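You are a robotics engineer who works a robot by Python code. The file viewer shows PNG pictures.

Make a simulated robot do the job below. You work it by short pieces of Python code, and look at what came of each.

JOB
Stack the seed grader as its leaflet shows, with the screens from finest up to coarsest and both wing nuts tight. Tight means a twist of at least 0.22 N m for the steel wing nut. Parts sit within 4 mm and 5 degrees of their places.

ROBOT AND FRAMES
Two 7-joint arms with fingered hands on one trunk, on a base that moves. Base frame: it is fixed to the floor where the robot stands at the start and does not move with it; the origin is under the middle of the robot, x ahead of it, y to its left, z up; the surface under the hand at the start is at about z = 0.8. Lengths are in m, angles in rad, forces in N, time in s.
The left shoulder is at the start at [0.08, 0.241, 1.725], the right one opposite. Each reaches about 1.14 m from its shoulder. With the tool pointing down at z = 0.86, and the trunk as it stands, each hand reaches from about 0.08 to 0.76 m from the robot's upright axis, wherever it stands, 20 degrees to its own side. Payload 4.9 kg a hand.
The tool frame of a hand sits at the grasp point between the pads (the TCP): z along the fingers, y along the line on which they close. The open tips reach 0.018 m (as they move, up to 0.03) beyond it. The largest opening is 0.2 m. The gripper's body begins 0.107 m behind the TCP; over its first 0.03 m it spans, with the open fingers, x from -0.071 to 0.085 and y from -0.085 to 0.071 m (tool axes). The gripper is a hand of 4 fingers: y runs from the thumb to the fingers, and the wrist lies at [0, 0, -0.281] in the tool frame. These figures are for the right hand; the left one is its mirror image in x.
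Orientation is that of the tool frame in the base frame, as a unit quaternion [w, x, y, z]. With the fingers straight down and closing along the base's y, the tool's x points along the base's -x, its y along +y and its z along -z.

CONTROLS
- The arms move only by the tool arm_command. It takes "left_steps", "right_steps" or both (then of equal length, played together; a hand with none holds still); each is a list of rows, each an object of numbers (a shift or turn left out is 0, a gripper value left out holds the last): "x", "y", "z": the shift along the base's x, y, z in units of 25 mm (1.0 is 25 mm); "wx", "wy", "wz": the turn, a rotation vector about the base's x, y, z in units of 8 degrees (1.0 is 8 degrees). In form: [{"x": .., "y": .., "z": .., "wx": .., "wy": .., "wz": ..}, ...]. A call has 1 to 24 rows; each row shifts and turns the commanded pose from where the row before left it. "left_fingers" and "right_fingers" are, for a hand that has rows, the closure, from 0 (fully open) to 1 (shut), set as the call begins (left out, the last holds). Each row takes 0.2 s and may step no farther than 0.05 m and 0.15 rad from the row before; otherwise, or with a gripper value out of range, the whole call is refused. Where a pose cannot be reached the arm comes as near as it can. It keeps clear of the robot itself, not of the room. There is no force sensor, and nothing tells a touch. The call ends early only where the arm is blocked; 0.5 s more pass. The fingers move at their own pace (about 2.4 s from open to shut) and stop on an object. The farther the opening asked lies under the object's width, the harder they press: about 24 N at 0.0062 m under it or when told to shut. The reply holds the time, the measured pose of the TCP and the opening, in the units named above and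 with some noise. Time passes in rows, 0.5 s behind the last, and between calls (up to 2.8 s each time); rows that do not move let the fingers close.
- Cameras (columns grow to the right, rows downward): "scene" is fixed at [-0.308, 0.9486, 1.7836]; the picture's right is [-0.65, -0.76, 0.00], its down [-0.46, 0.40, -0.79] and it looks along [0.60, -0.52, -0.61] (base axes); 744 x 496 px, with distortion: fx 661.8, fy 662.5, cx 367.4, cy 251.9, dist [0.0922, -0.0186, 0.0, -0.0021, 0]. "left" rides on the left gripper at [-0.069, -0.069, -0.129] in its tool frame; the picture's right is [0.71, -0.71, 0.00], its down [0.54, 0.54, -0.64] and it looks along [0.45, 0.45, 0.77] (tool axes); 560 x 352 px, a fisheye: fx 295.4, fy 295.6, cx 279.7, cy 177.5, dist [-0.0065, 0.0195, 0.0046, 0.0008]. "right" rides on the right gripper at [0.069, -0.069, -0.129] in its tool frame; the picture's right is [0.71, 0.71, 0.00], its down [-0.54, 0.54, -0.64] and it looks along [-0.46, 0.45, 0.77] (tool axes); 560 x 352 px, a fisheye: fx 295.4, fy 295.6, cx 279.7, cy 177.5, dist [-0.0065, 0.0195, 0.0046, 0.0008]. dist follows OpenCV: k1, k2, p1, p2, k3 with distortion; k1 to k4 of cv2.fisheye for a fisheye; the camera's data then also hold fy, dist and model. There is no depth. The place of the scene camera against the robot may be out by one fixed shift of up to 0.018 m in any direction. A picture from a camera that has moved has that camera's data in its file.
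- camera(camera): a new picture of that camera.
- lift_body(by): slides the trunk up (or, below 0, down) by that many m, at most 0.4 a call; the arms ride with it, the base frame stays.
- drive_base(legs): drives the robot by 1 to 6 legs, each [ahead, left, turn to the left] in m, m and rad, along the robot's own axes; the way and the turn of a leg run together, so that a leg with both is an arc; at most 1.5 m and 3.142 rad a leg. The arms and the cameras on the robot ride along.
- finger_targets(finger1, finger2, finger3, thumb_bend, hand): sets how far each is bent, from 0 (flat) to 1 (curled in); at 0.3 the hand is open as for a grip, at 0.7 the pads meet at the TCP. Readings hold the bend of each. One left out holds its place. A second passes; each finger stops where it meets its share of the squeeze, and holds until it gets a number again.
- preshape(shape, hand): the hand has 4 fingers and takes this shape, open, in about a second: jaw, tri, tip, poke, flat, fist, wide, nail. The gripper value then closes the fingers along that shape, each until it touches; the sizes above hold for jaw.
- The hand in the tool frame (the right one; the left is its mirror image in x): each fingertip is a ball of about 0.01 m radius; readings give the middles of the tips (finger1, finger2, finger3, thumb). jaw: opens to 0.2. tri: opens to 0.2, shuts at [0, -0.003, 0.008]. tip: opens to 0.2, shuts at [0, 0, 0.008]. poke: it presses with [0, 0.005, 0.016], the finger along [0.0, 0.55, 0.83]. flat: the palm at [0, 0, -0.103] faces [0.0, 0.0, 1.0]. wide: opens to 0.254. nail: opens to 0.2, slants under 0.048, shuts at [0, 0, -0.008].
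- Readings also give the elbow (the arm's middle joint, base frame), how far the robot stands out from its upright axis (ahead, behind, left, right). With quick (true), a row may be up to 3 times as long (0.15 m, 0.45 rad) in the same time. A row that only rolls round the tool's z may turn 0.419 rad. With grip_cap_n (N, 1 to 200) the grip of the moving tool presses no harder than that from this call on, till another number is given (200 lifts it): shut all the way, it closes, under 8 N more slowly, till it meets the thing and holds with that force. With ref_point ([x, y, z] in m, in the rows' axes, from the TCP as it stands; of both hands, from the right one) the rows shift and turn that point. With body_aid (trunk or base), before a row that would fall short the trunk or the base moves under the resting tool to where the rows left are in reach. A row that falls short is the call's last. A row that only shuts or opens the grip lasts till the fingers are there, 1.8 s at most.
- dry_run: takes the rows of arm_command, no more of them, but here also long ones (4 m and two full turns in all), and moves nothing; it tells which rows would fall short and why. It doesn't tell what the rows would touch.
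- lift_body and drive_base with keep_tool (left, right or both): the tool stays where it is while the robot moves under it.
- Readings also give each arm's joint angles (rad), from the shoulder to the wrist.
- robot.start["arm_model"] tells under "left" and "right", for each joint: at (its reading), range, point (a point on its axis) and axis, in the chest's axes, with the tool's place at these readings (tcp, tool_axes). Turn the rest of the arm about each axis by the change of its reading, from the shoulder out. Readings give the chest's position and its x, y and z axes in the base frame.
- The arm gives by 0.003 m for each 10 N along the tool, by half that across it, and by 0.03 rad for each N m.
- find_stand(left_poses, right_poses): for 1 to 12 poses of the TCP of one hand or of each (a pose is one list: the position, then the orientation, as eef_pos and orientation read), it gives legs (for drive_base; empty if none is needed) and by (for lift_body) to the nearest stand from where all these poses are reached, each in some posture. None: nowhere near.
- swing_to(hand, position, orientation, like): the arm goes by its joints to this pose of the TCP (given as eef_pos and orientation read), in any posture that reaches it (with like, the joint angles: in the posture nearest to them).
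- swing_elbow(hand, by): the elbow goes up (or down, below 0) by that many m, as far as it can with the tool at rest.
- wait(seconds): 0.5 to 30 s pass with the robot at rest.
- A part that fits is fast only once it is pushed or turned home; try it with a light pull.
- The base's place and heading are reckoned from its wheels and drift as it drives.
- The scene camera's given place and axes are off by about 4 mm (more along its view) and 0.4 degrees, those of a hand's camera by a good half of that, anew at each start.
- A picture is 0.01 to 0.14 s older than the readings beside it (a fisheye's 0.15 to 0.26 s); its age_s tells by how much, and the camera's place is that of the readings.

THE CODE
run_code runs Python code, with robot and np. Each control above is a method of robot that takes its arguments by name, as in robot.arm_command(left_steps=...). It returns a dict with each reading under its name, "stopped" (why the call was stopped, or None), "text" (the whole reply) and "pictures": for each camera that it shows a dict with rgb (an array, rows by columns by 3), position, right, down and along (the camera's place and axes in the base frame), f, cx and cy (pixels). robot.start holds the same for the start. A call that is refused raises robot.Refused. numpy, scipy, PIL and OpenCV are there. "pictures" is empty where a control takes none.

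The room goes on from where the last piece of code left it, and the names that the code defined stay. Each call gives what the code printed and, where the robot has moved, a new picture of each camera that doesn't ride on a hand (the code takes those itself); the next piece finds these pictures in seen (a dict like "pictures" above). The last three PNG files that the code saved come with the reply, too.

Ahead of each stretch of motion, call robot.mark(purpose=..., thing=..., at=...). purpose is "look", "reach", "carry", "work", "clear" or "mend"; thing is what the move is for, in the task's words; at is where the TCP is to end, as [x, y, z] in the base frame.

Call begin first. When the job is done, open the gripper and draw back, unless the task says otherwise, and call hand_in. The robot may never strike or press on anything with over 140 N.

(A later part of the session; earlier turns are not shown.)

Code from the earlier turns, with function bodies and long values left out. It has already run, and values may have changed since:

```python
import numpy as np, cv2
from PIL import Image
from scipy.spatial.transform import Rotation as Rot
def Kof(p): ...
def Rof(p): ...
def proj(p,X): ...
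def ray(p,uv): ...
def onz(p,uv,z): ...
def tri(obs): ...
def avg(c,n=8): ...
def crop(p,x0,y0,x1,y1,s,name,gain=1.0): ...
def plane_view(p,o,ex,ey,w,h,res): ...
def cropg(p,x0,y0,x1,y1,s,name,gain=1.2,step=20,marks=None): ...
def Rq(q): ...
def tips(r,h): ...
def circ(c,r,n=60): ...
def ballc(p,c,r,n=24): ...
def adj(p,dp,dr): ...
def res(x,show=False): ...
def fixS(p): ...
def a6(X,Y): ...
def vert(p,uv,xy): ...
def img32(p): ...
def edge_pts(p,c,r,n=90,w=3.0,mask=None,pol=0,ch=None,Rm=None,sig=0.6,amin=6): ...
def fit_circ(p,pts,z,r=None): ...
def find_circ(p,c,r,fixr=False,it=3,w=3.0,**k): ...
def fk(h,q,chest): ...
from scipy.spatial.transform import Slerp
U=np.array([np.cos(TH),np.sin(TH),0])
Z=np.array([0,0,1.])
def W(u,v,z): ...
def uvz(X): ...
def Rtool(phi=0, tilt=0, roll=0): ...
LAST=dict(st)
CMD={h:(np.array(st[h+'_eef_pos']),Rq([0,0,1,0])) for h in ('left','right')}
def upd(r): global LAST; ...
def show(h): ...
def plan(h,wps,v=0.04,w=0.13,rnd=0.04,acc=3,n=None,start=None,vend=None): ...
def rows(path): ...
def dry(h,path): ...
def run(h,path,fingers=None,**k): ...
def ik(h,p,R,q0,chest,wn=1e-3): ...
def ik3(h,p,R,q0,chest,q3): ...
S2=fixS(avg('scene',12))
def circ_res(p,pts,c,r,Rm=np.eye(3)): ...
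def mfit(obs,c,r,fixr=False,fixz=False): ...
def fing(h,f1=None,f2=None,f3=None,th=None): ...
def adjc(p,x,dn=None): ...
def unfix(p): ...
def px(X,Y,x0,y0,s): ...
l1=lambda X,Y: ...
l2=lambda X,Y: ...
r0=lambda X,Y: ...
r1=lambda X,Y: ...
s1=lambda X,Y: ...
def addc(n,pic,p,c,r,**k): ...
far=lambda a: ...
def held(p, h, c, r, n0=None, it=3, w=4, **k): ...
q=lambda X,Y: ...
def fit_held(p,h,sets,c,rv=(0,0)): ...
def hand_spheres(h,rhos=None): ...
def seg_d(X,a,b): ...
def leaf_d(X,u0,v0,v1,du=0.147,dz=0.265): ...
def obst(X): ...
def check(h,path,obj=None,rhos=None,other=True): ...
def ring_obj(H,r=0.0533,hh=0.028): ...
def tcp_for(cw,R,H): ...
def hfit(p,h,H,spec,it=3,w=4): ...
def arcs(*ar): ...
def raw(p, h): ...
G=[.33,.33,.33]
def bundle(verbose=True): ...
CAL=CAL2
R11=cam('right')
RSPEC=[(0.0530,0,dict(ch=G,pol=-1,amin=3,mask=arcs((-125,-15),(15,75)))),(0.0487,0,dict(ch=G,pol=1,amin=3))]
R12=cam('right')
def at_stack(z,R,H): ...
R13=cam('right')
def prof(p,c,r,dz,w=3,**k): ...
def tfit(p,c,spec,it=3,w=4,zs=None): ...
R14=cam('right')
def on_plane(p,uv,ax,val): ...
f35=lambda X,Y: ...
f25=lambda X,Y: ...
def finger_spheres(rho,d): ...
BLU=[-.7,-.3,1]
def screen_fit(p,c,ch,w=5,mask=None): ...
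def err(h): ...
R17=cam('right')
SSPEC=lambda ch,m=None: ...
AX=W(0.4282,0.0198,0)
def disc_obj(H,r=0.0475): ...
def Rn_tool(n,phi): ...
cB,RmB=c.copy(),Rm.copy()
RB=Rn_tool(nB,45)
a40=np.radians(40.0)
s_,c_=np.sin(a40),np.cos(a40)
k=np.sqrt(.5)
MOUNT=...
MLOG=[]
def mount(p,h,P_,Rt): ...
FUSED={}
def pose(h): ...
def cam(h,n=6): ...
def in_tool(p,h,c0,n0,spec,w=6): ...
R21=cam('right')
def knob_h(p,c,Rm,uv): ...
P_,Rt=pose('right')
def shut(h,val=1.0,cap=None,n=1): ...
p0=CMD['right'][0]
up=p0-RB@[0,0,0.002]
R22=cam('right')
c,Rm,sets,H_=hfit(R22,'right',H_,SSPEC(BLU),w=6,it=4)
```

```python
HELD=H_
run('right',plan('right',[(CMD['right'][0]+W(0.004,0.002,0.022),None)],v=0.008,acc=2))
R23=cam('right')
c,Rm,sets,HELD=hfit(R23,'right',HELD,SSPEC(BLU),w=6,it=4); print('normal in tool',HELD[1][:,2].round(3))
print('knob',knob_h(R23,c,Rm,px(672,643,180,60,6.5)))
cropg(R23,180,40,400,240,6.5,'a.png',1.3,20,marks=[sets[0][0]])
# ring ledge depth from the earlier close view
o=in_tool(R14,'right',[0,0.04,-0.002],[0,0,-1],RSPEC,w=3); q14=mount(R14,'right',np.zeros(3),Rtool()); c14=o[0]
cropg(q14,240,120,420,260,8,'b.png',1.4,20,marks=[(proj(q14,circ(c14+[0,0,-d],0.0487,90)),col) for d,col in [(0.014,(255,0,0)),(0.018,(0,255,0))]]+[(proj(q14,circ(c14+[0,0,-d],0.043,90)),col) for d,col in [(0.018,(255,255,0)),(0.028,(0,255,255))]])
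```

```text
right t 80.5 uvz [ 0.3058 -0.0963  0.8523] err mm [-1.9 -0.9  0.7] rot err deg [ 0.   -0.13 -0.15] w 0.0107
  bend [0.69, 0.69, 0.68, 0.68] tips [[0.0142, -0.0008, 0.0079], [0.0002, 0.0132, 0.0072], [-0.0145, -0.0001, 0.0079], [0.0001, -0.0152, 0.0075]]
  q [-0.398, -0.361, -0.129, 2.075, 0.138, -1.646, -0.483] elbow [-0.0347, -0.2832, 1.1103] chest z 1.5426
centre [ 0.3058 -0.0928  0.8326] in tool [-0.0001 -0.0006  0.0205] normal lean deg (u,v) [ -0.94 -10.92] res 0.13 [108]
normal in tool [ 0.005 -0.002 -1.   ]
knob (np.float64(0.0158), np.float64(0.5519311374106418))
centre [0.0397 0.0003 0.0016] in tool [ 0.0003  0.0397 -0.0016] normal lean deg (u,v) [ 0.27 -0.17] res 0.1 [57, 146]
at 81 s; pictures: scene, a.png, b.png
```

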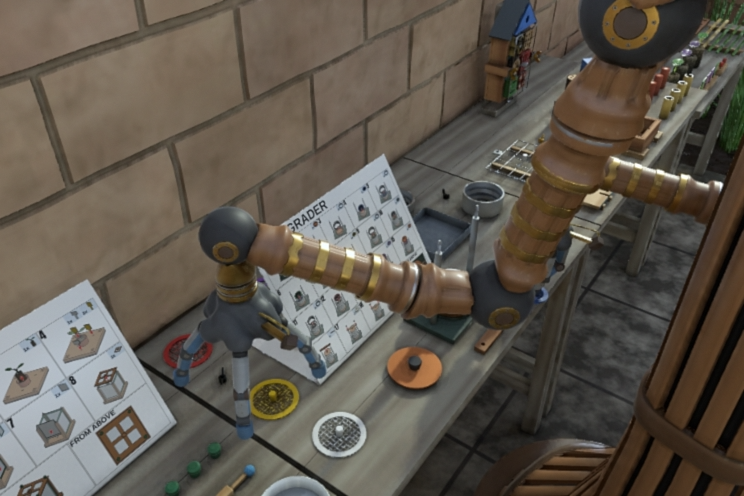

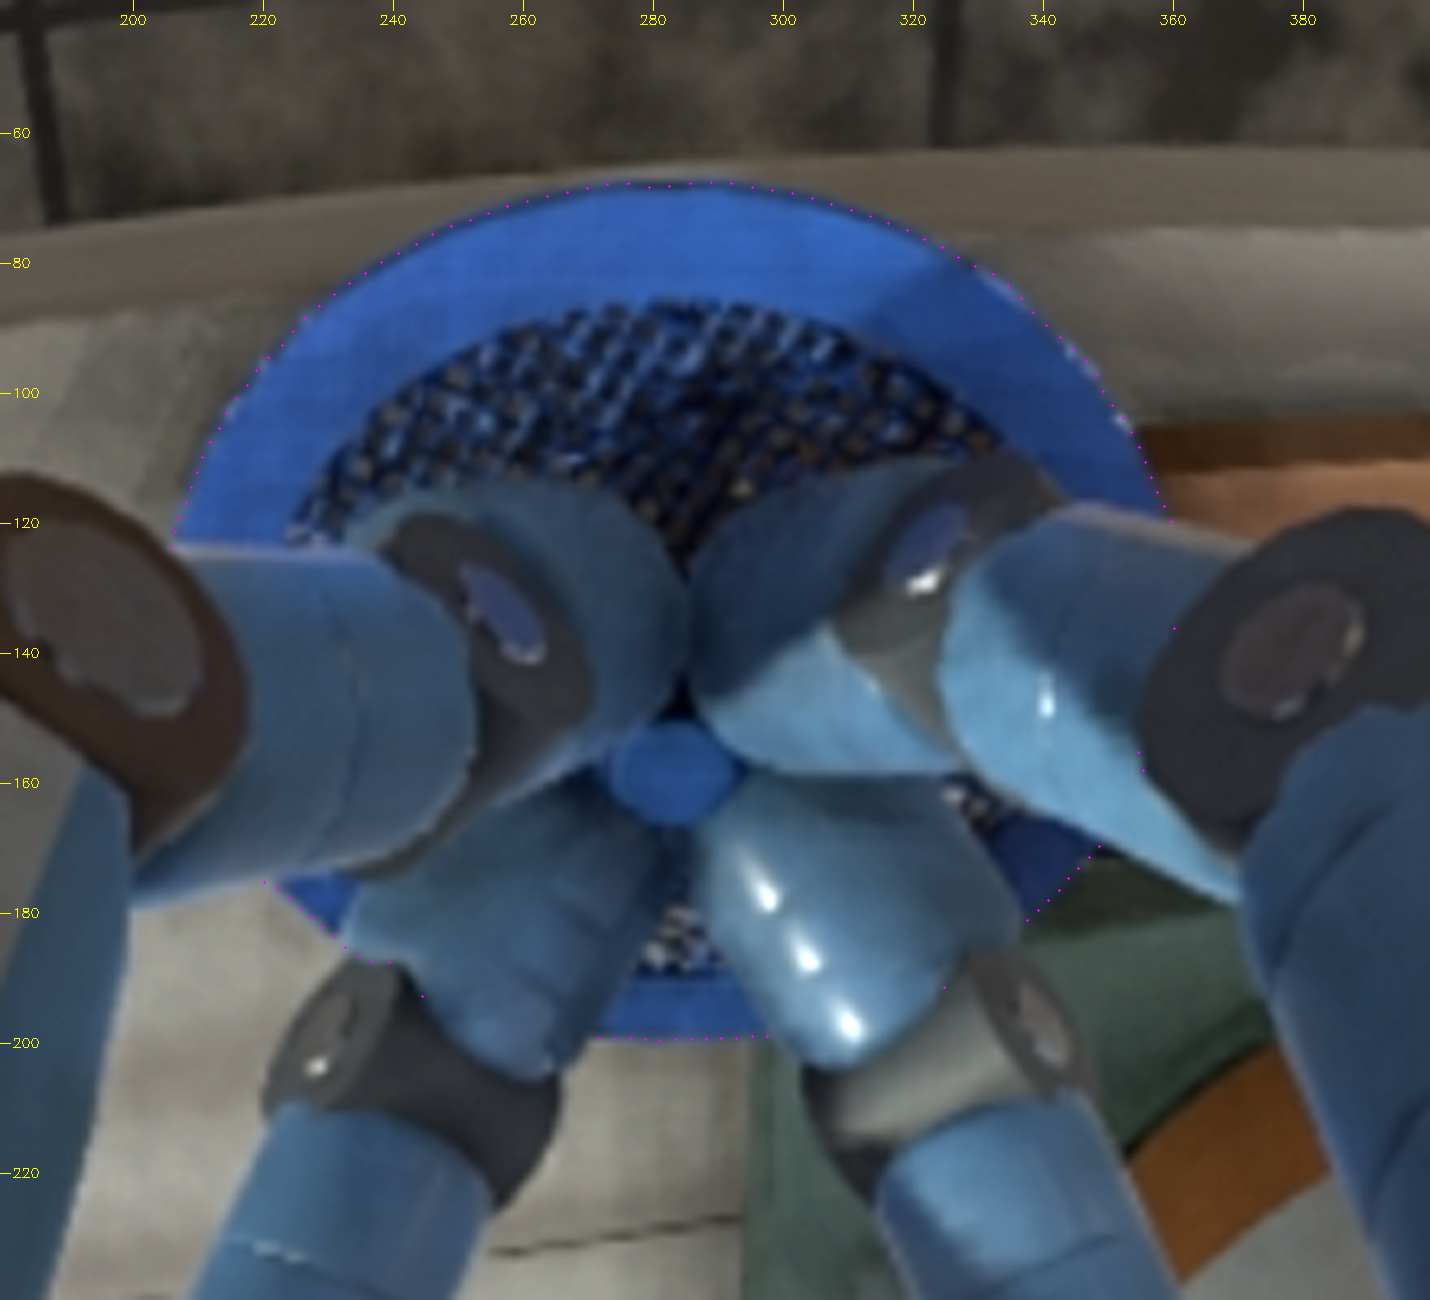

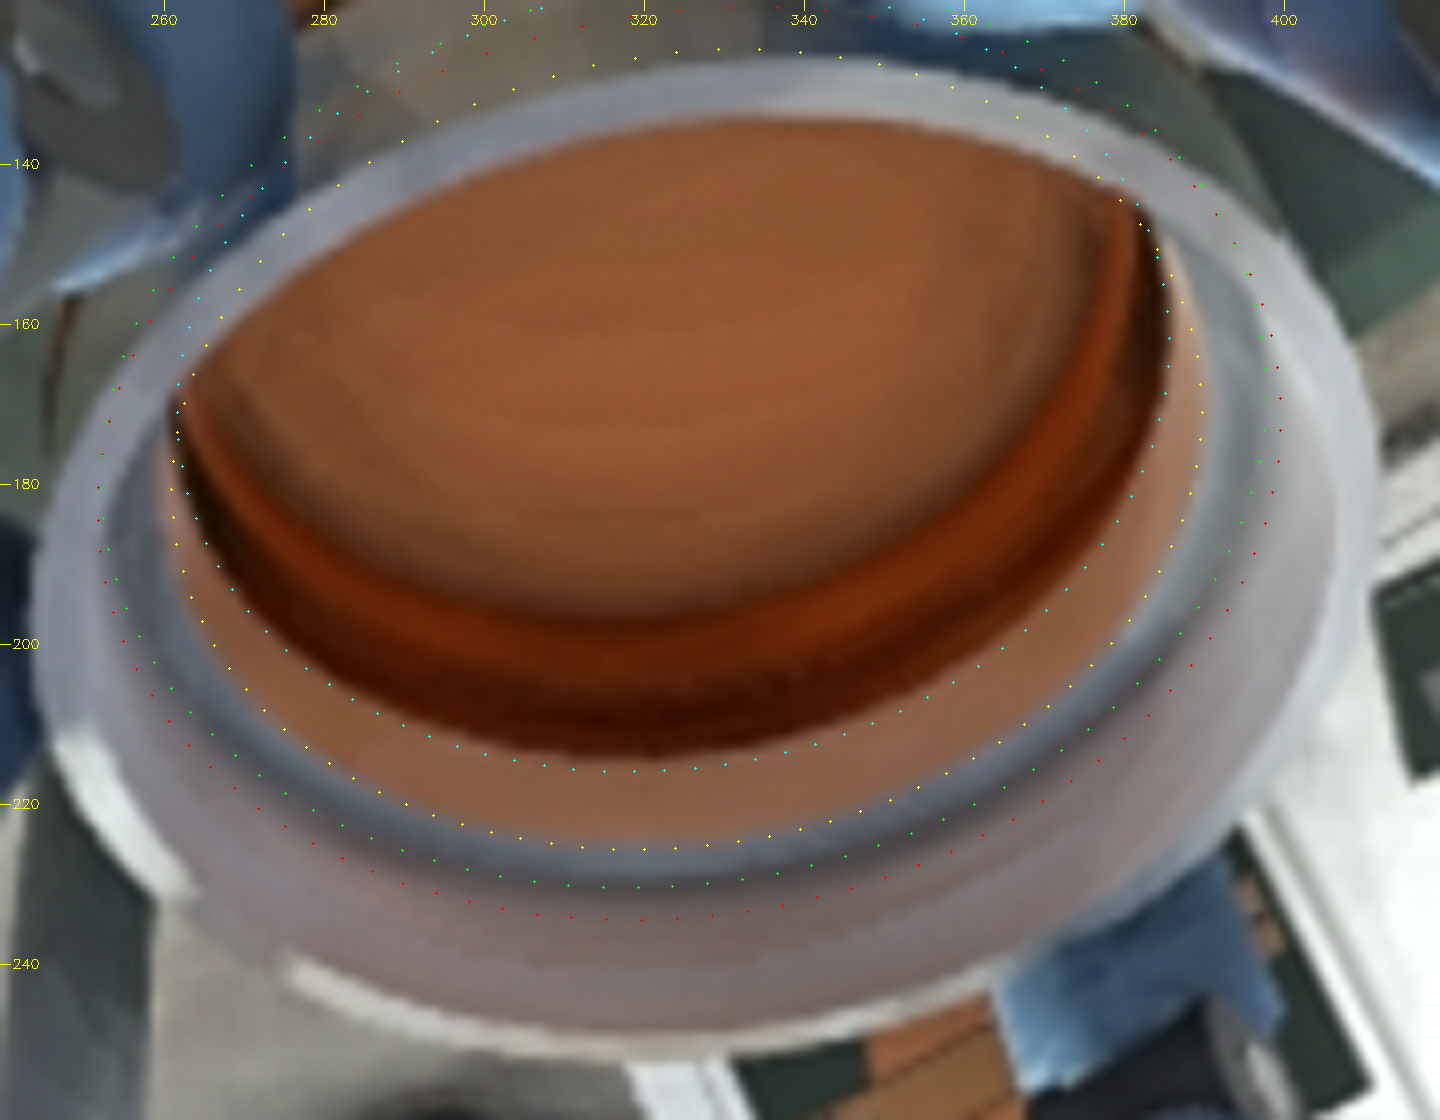

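```python
def lean(th,phi=45): return Rn_tool(-np.sin(np.radians(th))*U+np.cos(np.radians(th))*Z,phi)
for th in (8,10,12,14):
    zc=0.8505+0.0475*np.sin(np.radians(th)); R=lean(th); e=(at_stack(zc,R,HELD),R)
    print(th,round(zc,4),end=' '); check('right',[e,e],rhos=[0.02]*4)
RL=lean(12)
path=plan('right',[(W(0.315,-0.04,0.895),lean(6)),(W(0.335,0.02,0.91),RL),(at_stack(0.889,RL,HELD),RL)],v=0.024,w=0.08,rnd=0.04)
check('right',path,disc_obj(HELD)); dry('right',path);
```

```text
8 0.8571 clear: {'hand-postA': (0, 1), 'hand-postB': (0, 1)} rows 1 q4 min 1.81 q6 -1.71..-1.71 q7 -0.15..-0.15
10 0.8587 clear: {'hand-postA': (2, 1), 'hand-postB': (2, 1)} rows 1 q4 min 1.83 q6 -1.68..-1.68 q7 -0.15..-0.15
12 0.8604 clear: {'hand-postA': (3, 1), 'hand-postB': (3, 1)} rows 1 q4 min 1.85 q6 -1.66..-1.66 q7 -0.14..-0.14
14 0.862 clear: {'hand-postA': (5, 1), 'hand-postB': (5, 1)} rows 1 q4 min 1.87 q6 -1.63..-1.63 q7 -0.13..-0.13
clear: {'hand-postA': (7, 12), 'hand-postB': (8, 12), 'hand-table': (33, 1), 'obj-postA': (20, 12), 'obj-postB': (19, 12), 'obj-table': (22, 1)} rows 12 q4 min 1.91 q6 -1.76..-1.66 q7 -0.46..-0.06
12 rows: every row is in reach
right fingertips at the last pose, as now bent (base frame): [[0.397, 0.126, 0.9], [0.415, 0.129, 0.904], [0.421, 0.11, 0.904], [0.401, 0.106, 0.9]]
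at 81 s; pictures: scene
```

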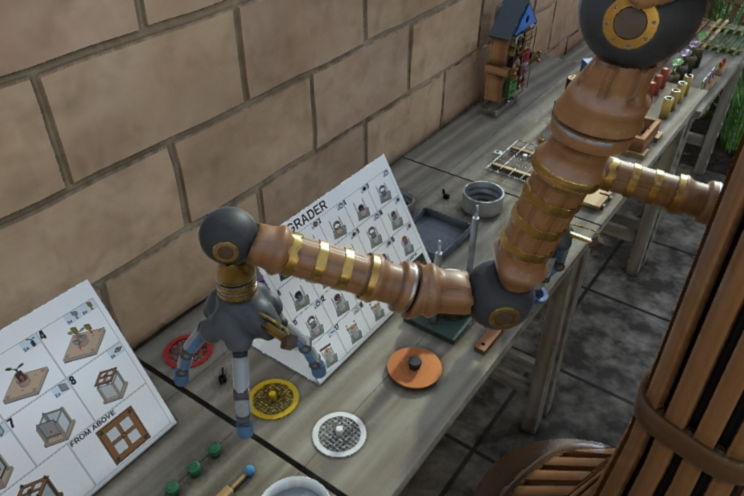

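```python
robot.mark(purpose='carry',thing='blue screen',at=list(at_stack(0.8604,RL,HELD)))
run('right',path)
R24=cam('right')
c,Rm,sets,HELD=hfit(R24,'right',HELD,SSPEC(BLU),w=4,it=3)
cropg(R24,170,0,400,260,5.5,'a.png',1.3,20,marks=[sets[0][0]]+[(proj(R24,circ(AX+[0,0,0.8665],rr)),(0,255,0)) for rr in (0.053,0.0487)])
```

```text
right t 83.5 uvz [0.4223 0.0233 0.9119] err mm [-2.   3.   2.8] rot err deg [-0.02  0.03  0.34] w 0.0107
  bend [0.69, 0.69, 0.68, 0.68] tips [[0.0142, -0.0008, 0.0079], [0.0002, 0.0132, 0.0072], [-0.0145, -0.0001, 0.0079], [0.0001, -0.0152, 0.0075]]
  q [-0.513, -0.023, -0.391, 1.916, -0.138, -1.726, -0.155] elbow [0.0979, -0.2166, 1.0935] chest z 1.5428
centre [0.4264 0.0216 0.8909] in tool [-0.0003 -0.0005  0.0212] normal lean deg (u,v) [-12.53  -0.15] res 0.2 [105]
at 84 s; pictures: scene, a.png
```

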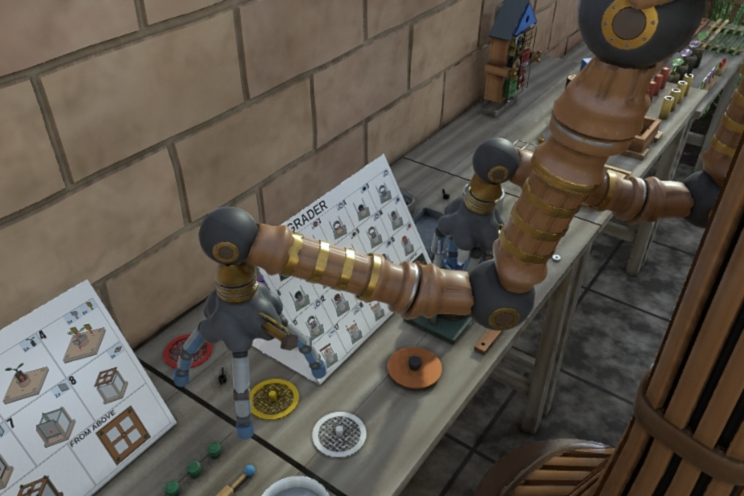

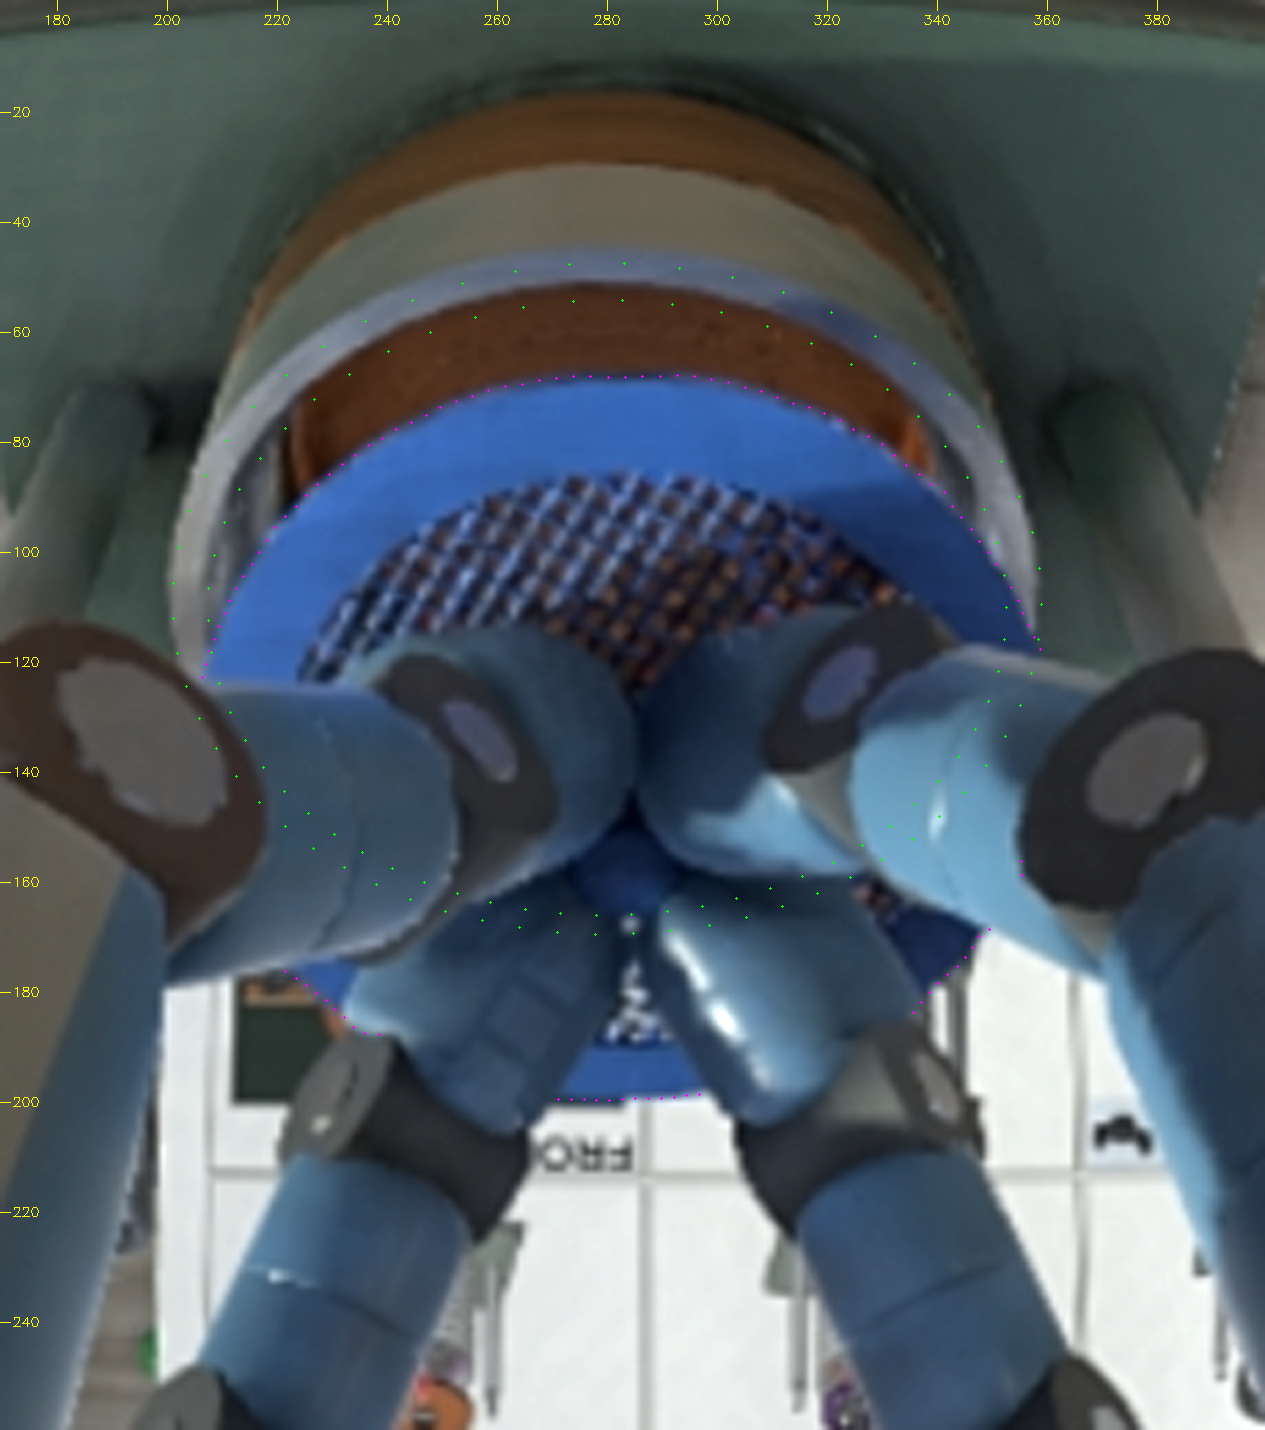

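```python
near=arcs((-180,-88),(88,180))
TSPEC=[(0.0530,0,dict(ch=[0,0,1],pol=-1,amin=3,mask=near)),(0.0487,0,dict(ch=[0,0,1],pol=1,amin=3,mask=arcs((-180,-100),(100,180))))]
ct,sets=tfit(R24,AX+[0,0,0.8665],TSPEC,w=4,zs=0.003)
print('offset',uvz(ct-c).round(4))
cropg(R24,190,20,380,140,7,'a.png',1.3,20,marks=[s[0] for s in sets]+[(proj(R24,circ(ct,rr)),(0,255,0)) for rr in (0.053,0.0487)])
```

```text
target [0.4269 0.0192 0.865 ] res 0.19 [88, 77] sd mm [0.1 0.1 0.3]
offset [ 0.0005 -0.0024 -0.0259]
at 84 s; pictures: a.png
```

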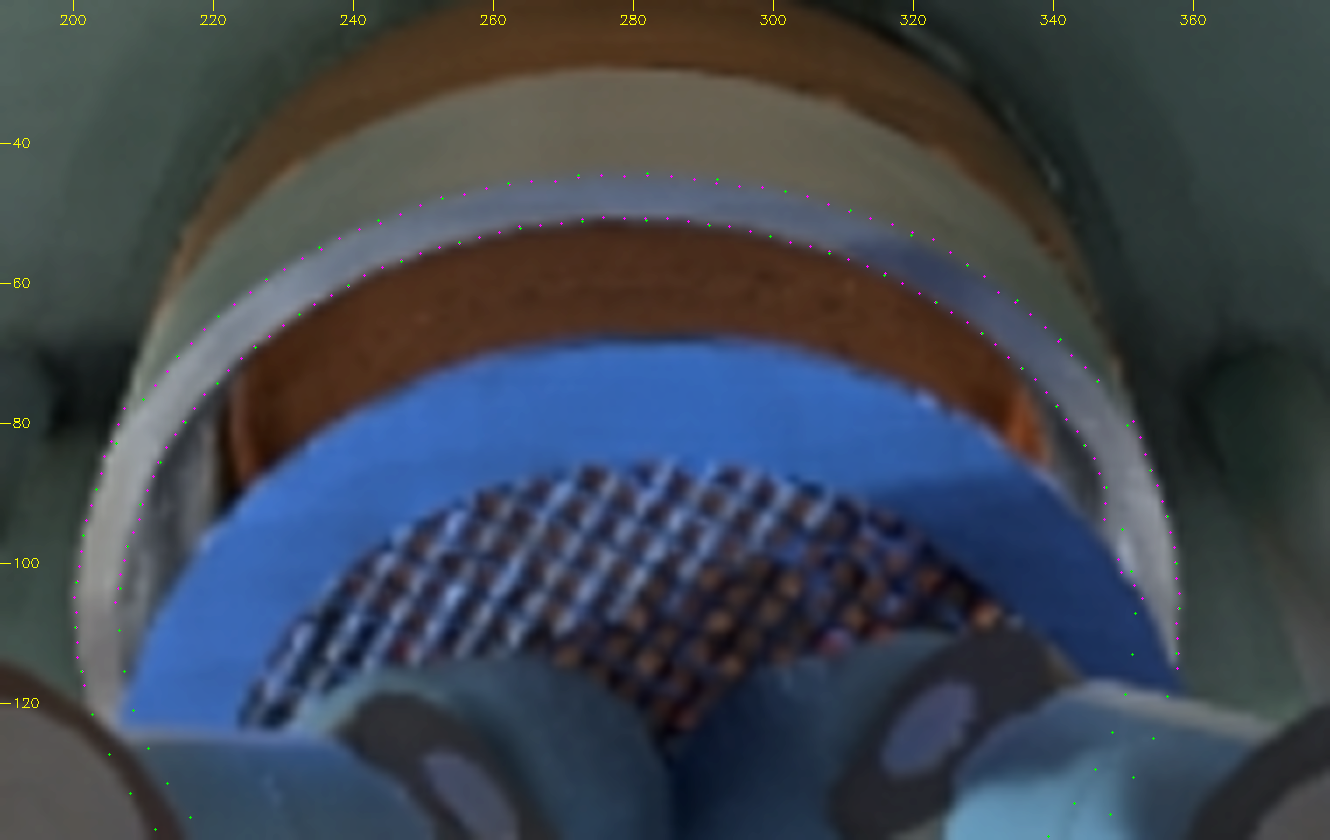

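```python
p0=CMD['right'][0]
run('right',plan('right',[(p0+W(-0.0004,-0.0016,-0.017),None)],v=0.008,acc=2))
R25=cam('right')
c,Rm,sets,HELD=hfit(R25,'right',HELD,SSPEC(BLU,arcs((-135,135))),w=3,it=3)
ct,sets2=tfit(R25,ct,[(0.0530,0,dict(ch=[0,0,1],pol=-1,amin=3,mask=near))],w=4,zs=0.002)
print('offset',uvz(ct-c).round(4),'fused err',uvz(err('right')).round(4))
cropg(R25,170,20,400,230,6,'a.png',1.3,20,marks=[sets[0][0],sets2[0][0]]+[(proj(R25,circ(ct,rr)),(0,255,0)) for rr in (0.0487,)])
```

```text
right t 84.6 uvz [0.4232 0.0182 0.8935] err mm [-0.6 -0.5  1.4] rot err deg [-0.12  0.08  0.33] w 0.0107
  bend [0.69, 0.69, 0.68, 0.68] tips [[0.0142, -0.0008, 0.0079], [0.0002, 0.0132, 0.0072], [-0.0145, -0.0001, 0.0079], [0.0001, -0.0152, 0.0075]]
  q [-0.508, -0.037, -0.384, 1.887, -0.141, -1.682, -0.161] elbow [0.0941, -0.2171, 1.092] chest z 1.5428
centre [0.4274 0.0176 0.8745] in tool [-0.0002 -0.0005  0.0198] normal lean deg (u,v) [-10.91   0.37] res 0.15 [59]
target [0.4295 0.0186 0.8634] res 0.11 [76] sd mm [0.2 0.1 0.4]
offset [ 0.0021  0.001  -0.0111] fused err [-0.0003 -0.0005  0.0017]
at 85 s; pictures: scene, a.png
```

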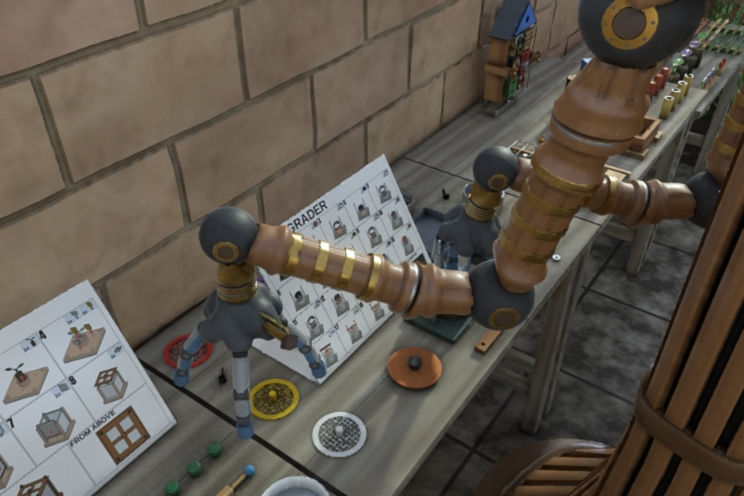

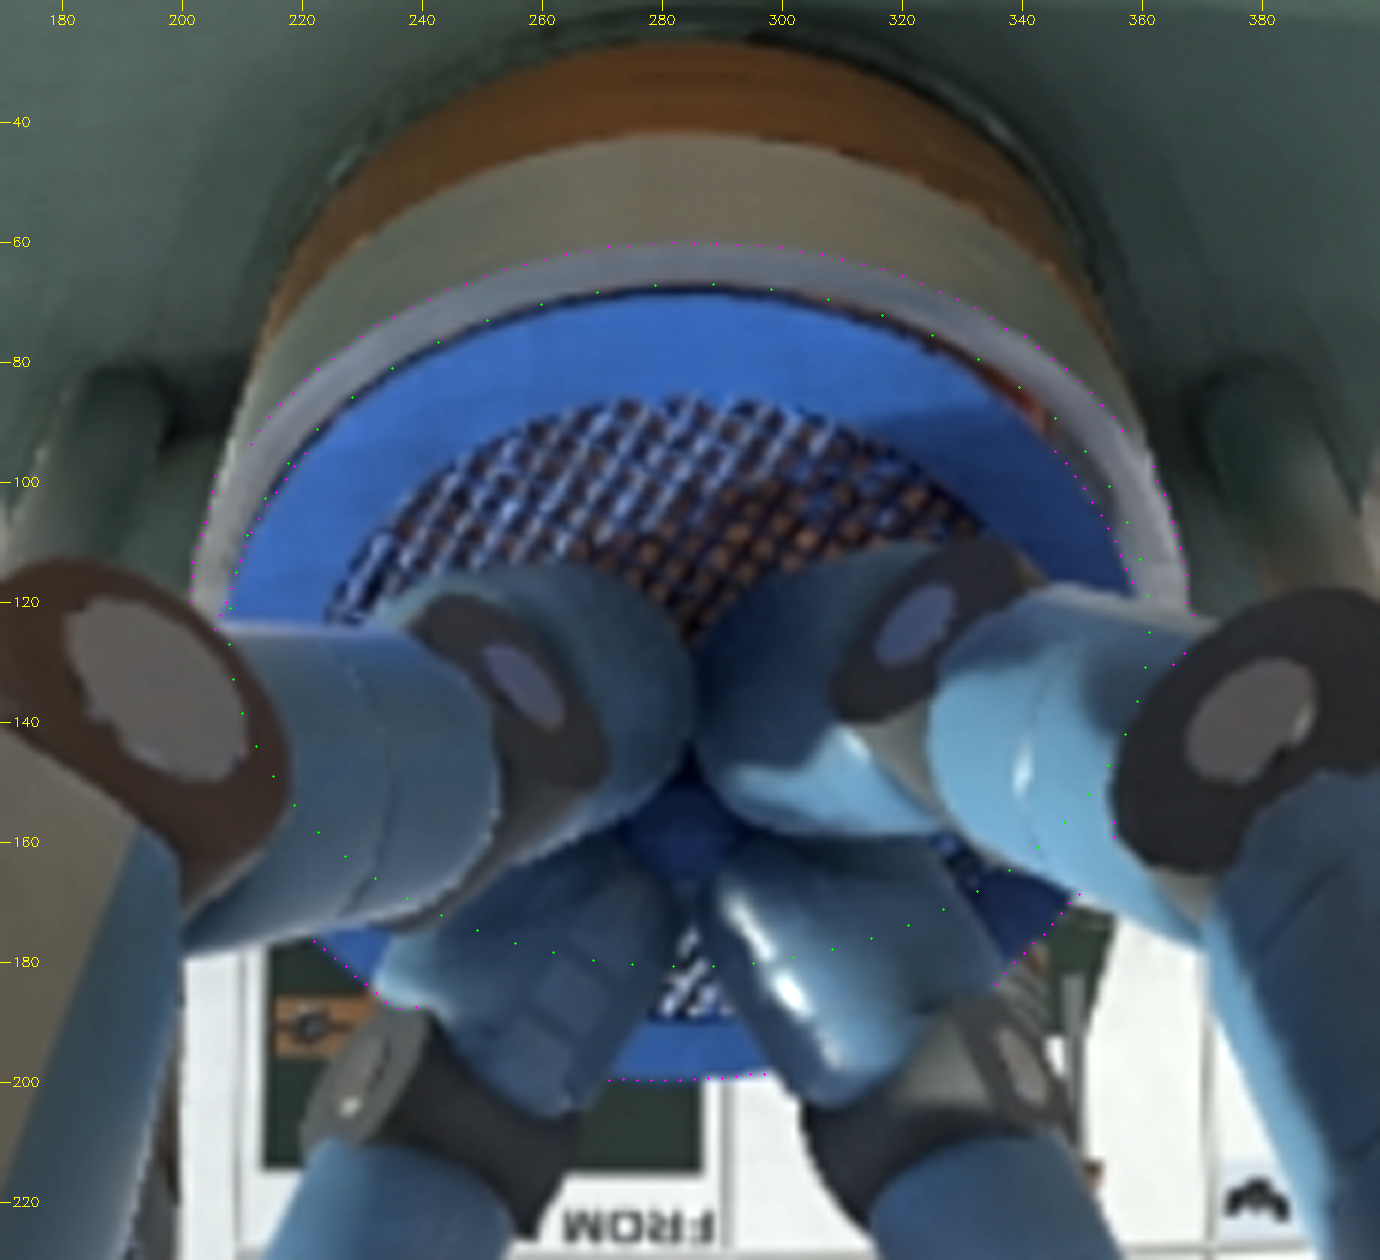

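```python
p0=CMD['right'][0]
run('right',plan('right',[(p0+W(0.0005,0.0008,-0.006),None),(p0+W(0.0005,0.0008,-0.0165),None)],v=0.006,acc=2,rnd=0.004))
R26=cam('right')
c,Rm,sets,H_=hfit(R26,'right',HELD,[(0.0475,0,dict(ch=BLU,pol=-1,mask=arcs((-100,100)))),(0.0378,0,dict(ch=BLU,pol=1,mask=arcs((-180,-120),(120,180))))],w=3,it=3)
ct,sets2=tfit(R26,ct,[(0.0530,0,dict(ch=[0,0,1],pol=-1,amin=3,mask=near))],w=4,zs=0.002)
print('offset',uvz(ct-c).round(4),'fused err',uvz(err('right')).round(4))
cropg(R26,170,20,400,230,6,'a.png',1.3,20,marks=[s[0] for s in sets]+[sets2[0][0]])
```

```text
right t 85.7 uvz [0.4228 0.0205 0.877 ] err mm [-1.6  1.   1.4] rot err deg [-0.12  0.08  0.33] w 0.0108
  bend [0.69, 0.69, 0.68, 0.67] tips [[0.0134, 0.0, 0.0088], [0.0002, 0.0132, 0.0072], [-0.0145, -0.0001, 0.0079], [0.0001, -0.0152, 0.0075]]
  q [-0.508, -0.04, -0.386, 1.848, -0.141, -1.642, -0.155] elbow [0.0902, -0.2166, 1.09] chest z 1.5429
centre [0.4223 0.0159 0.8627] in tool [-0.0002 -0.006   0.0142] normal lean deg (u,v) [-8.53 -5.02] res 0.16 [30, 5]
target [0.4287 0.0208 0.8634] res 0.1 [53] sd mm [0.3 0.1 0.6]
offset [0.0063 0.0049 0.0007] fused err [-0.001   0.0008  0.0018]
at 86 s; pictures: scene, a.png
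```

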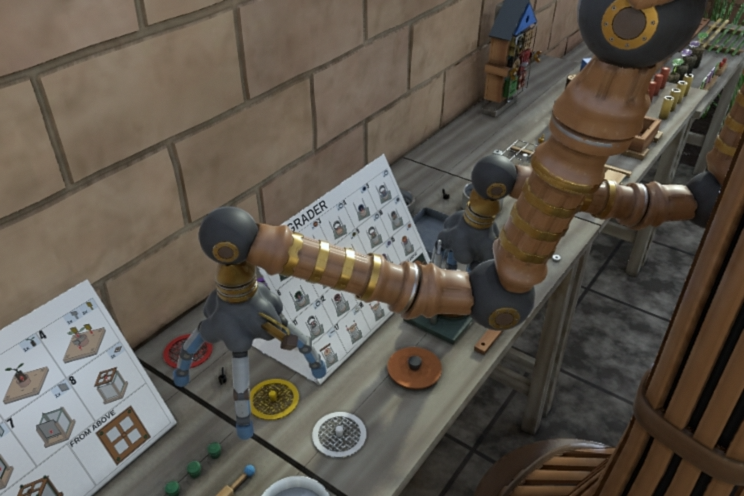

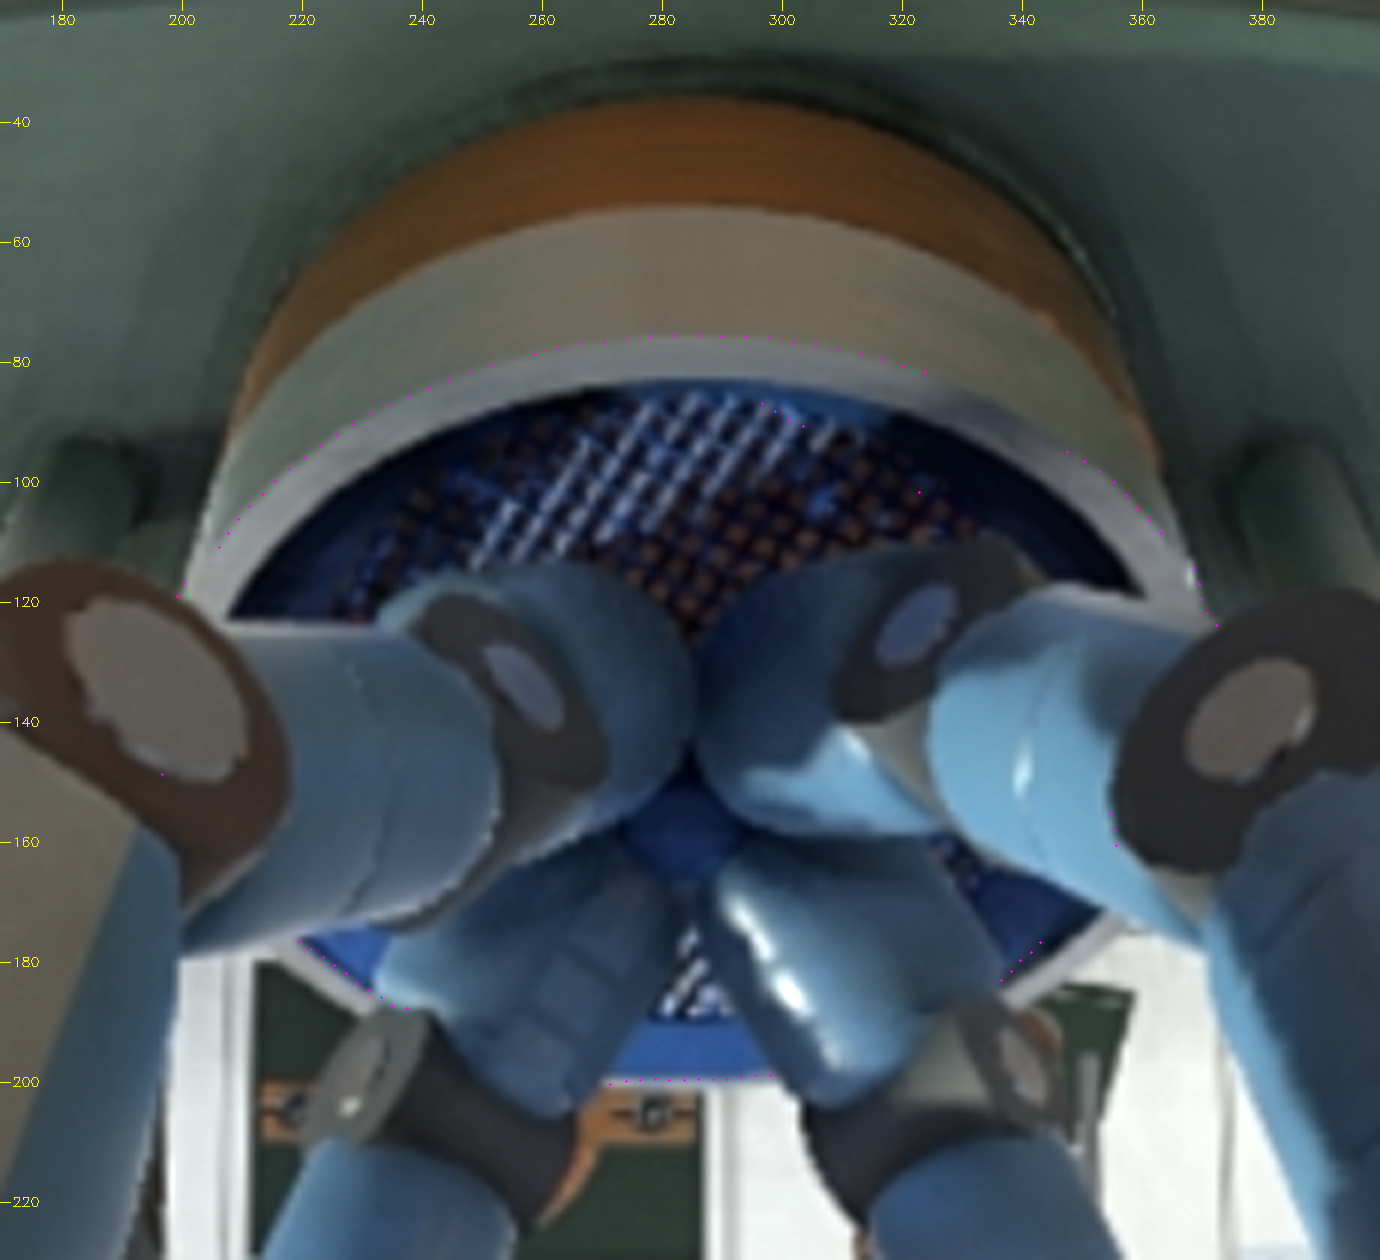

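```python
robot.mark(purpose='clear',thing='blue screen',at=list(W(0.33,0.0,0.92)))
p0=CMD['right'][0]
run('right',[(p0,RL)]*3,fingers=0.86)
path=plan('right',[(p0+RL@[0,0,-0.035],RL),(W(0.335,0.0,0.925),lean(5,25))],v=0.025,w=0.1,rnd=0.02)
check('right',path)
run('right',path)
R27=cam('right'); P_,Rt=pose('right')
c,Rm,sets,H_=hfit(R27,'right',((AX+[0,0,0.848]-P_)@Rt,Rt.T),[(0.0378,0,dict(ch=[-.5,0,1],pol=1))],w=4,it=3)
ct,sets2=tfit(R27,AX+[0,0,0.8645],[(0.0530,0,dict(ch=G,pol=-1,amin=3)),(0.0487,0,dict(ch=G,pol=1,amin=3))],w=3,zs=0.003)
cropg(R27,200,40,460,280,5.5,'a.png',1.4,20,marks=[sets[0][0],(proj(R27,circ(ct+[0,0,-0.016],0.0475)),(0,255,0))])
```

```text
right t 87.0 uvz [0.4227 0.0206 0.8765] err mm [-1.7  1.1  0.9] rot err deg [-0.02  0.03  0.34] w 0.0286
  bend [0.64, 0.64, 0.64, 0.64] tips [[0.0238, 0.0005, 0.0082], [0.0001, 0.024, 0.0086], [-0.0242, 0.0005, 0.0077], [0.0006, -0.0238, 0.008]]
  q [-0.508, -0.042, -0.386, 1.848, -0.141, -1.641, -0.155] elbow [0.0915, -0.2186, 1.0945] chest z 1.5428
clear: {'hand-postA': (4, 1), 'hand-postB': (-2, 4)} rows 8 q4 min 1.86 q6 -1.87..-1.65 q7 -0.16..0.19
right t 89.0 uvz [ 0.3347 -0.0021  0.9265] err mm [-0.3 -2.1  1.5] rot err deg [-0.21 -0.16 -0.05] w 0.0286
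  bend [0.64, 0.64, 0.64, 0.64] tips [[0.0238, 0.0005, 0.0082], [0.0001, 0.024, 0.0086], [-0.0242, 0.0005, 0.0077], [0.0006, -0.0238, 0.008]]
  q [-0.496, -0.147, -0.412, 2.082, -0.124, -1.876, 0.192] elbow [0.0479, -0.2405, 1.0934] chest z 1.5424
centre [0.4263 0.0169 0.8474] in tool [-0.0182  0.0844  0.0872] normal lean deg (u,v) [ 1.43 -1.19] res 0.28 [64]
target [0.4263 0.0167 0.864 ] res 0.18 [96, 129] sd mm [0.3 0.1 0.3]
at 89 s; pictures: scene, a.png
```

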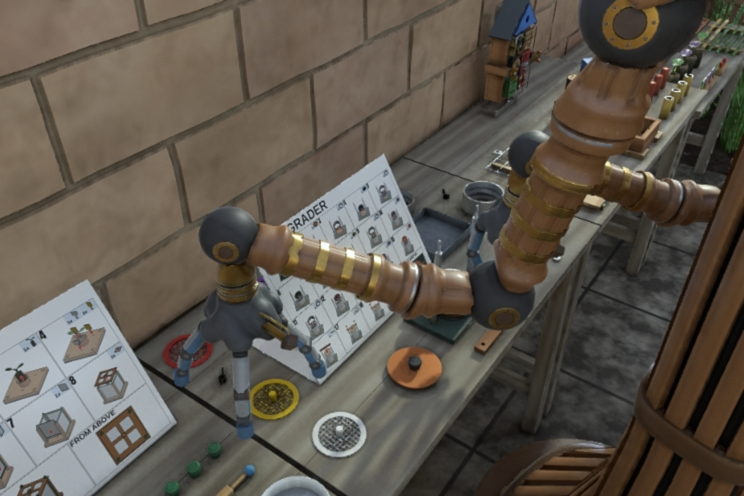

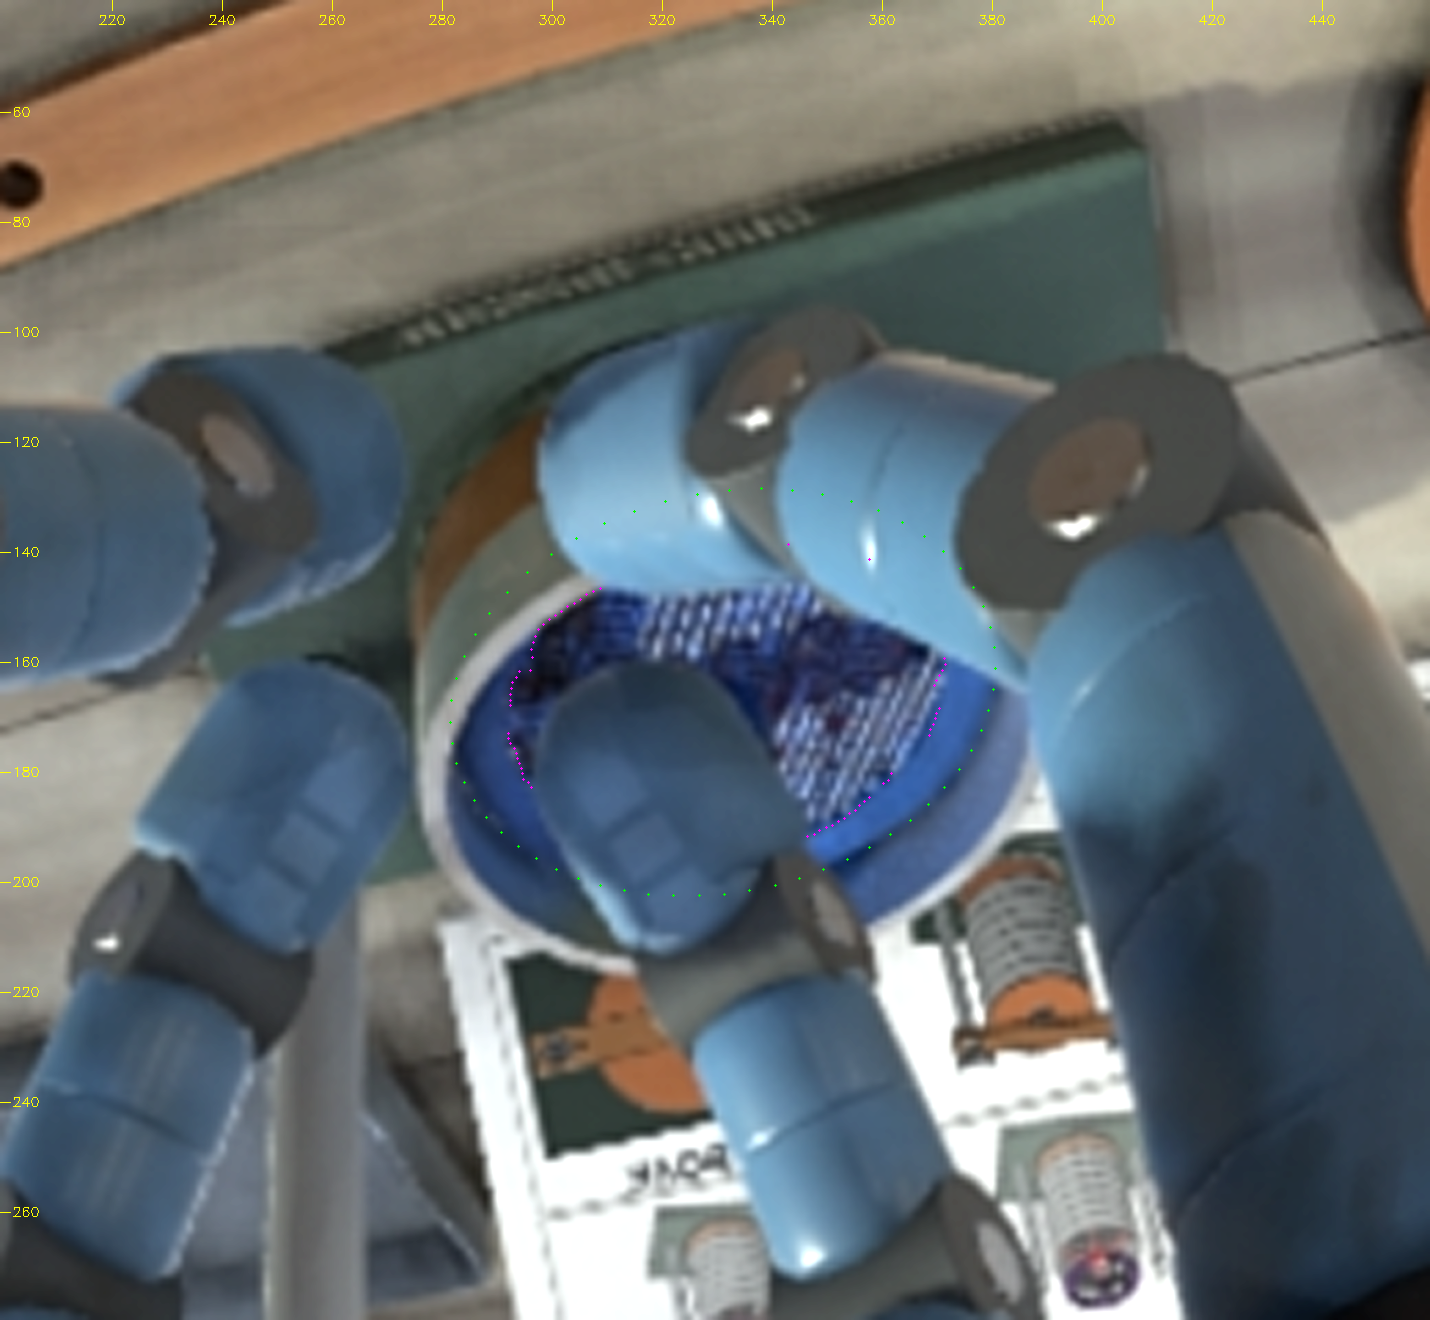

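```python
Sx=adjc(avg('scene',12),CAL['S'])
def shift(a,b,x0,y0,x1,y1):
    A=cv2.cvtColor(img32(a),cv2.COLOR_RGB2GRAY); B=cv2.cvtColor(img32(b),cv2.COLOR_RGB2GRAY)
    A=cv2.resize(A[y0:y1,x0:x1],None,fx=8,fy=8,interpolation=cv2.INTER_CUBIC); B=cv2.resize(B[y0-4:y1+4,x0-4:x1+4],None,fx=8,fy=8,interpolation=cv2.INTER_CUBIC)
    m=cv2.matchTemplate(B,A,cv2.TM_CCOEFF_NORMED); j,i=np.unravel_index(m.argmax(),m.shape); return round(i/8-4,2),round(j/8-4,2),round(float(m.max()),2)
print('stud A',shift(S2,Sx,433,236,446,258),'stud B',shift(S2,Sx,472,202,481,213),'near corner',shift(S2,Sx,443,334,462,347),'left corner',shift(S2,Sx,400,316,412,326),'bar hole',shift(S2,Sx,477,339,489,349))
a=cv2.resize(S2['rgb'][190:360,390:510],None,fx=6,fy=6,interpolation=cv2.INTER_CUBIC); b=cv2.resize(Sx['rgb'][190:360,390:510],None,fx=6,fy=6,interpolation=cv2.INTER_CUBIC)
Image.fromarray((np.hstack([a,b])*1.3).clip(0,255).astype(np.uint8)).save('a.png')
```

```text
stud A (np.float64(0.0), np.float64(0.0), 0.98) stud B (np.float64(4.0), np.float64(-0.75), 0.37) near corner (np.float64(0.25), np.float64(-0.12), 0.82) left corner (np.float64(0.38), np.float64(0.5), 0.9) bar hole (np.float64(-0.25), np.float64(0.0), 0.99)
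at 89 s; pictures: a.png
```

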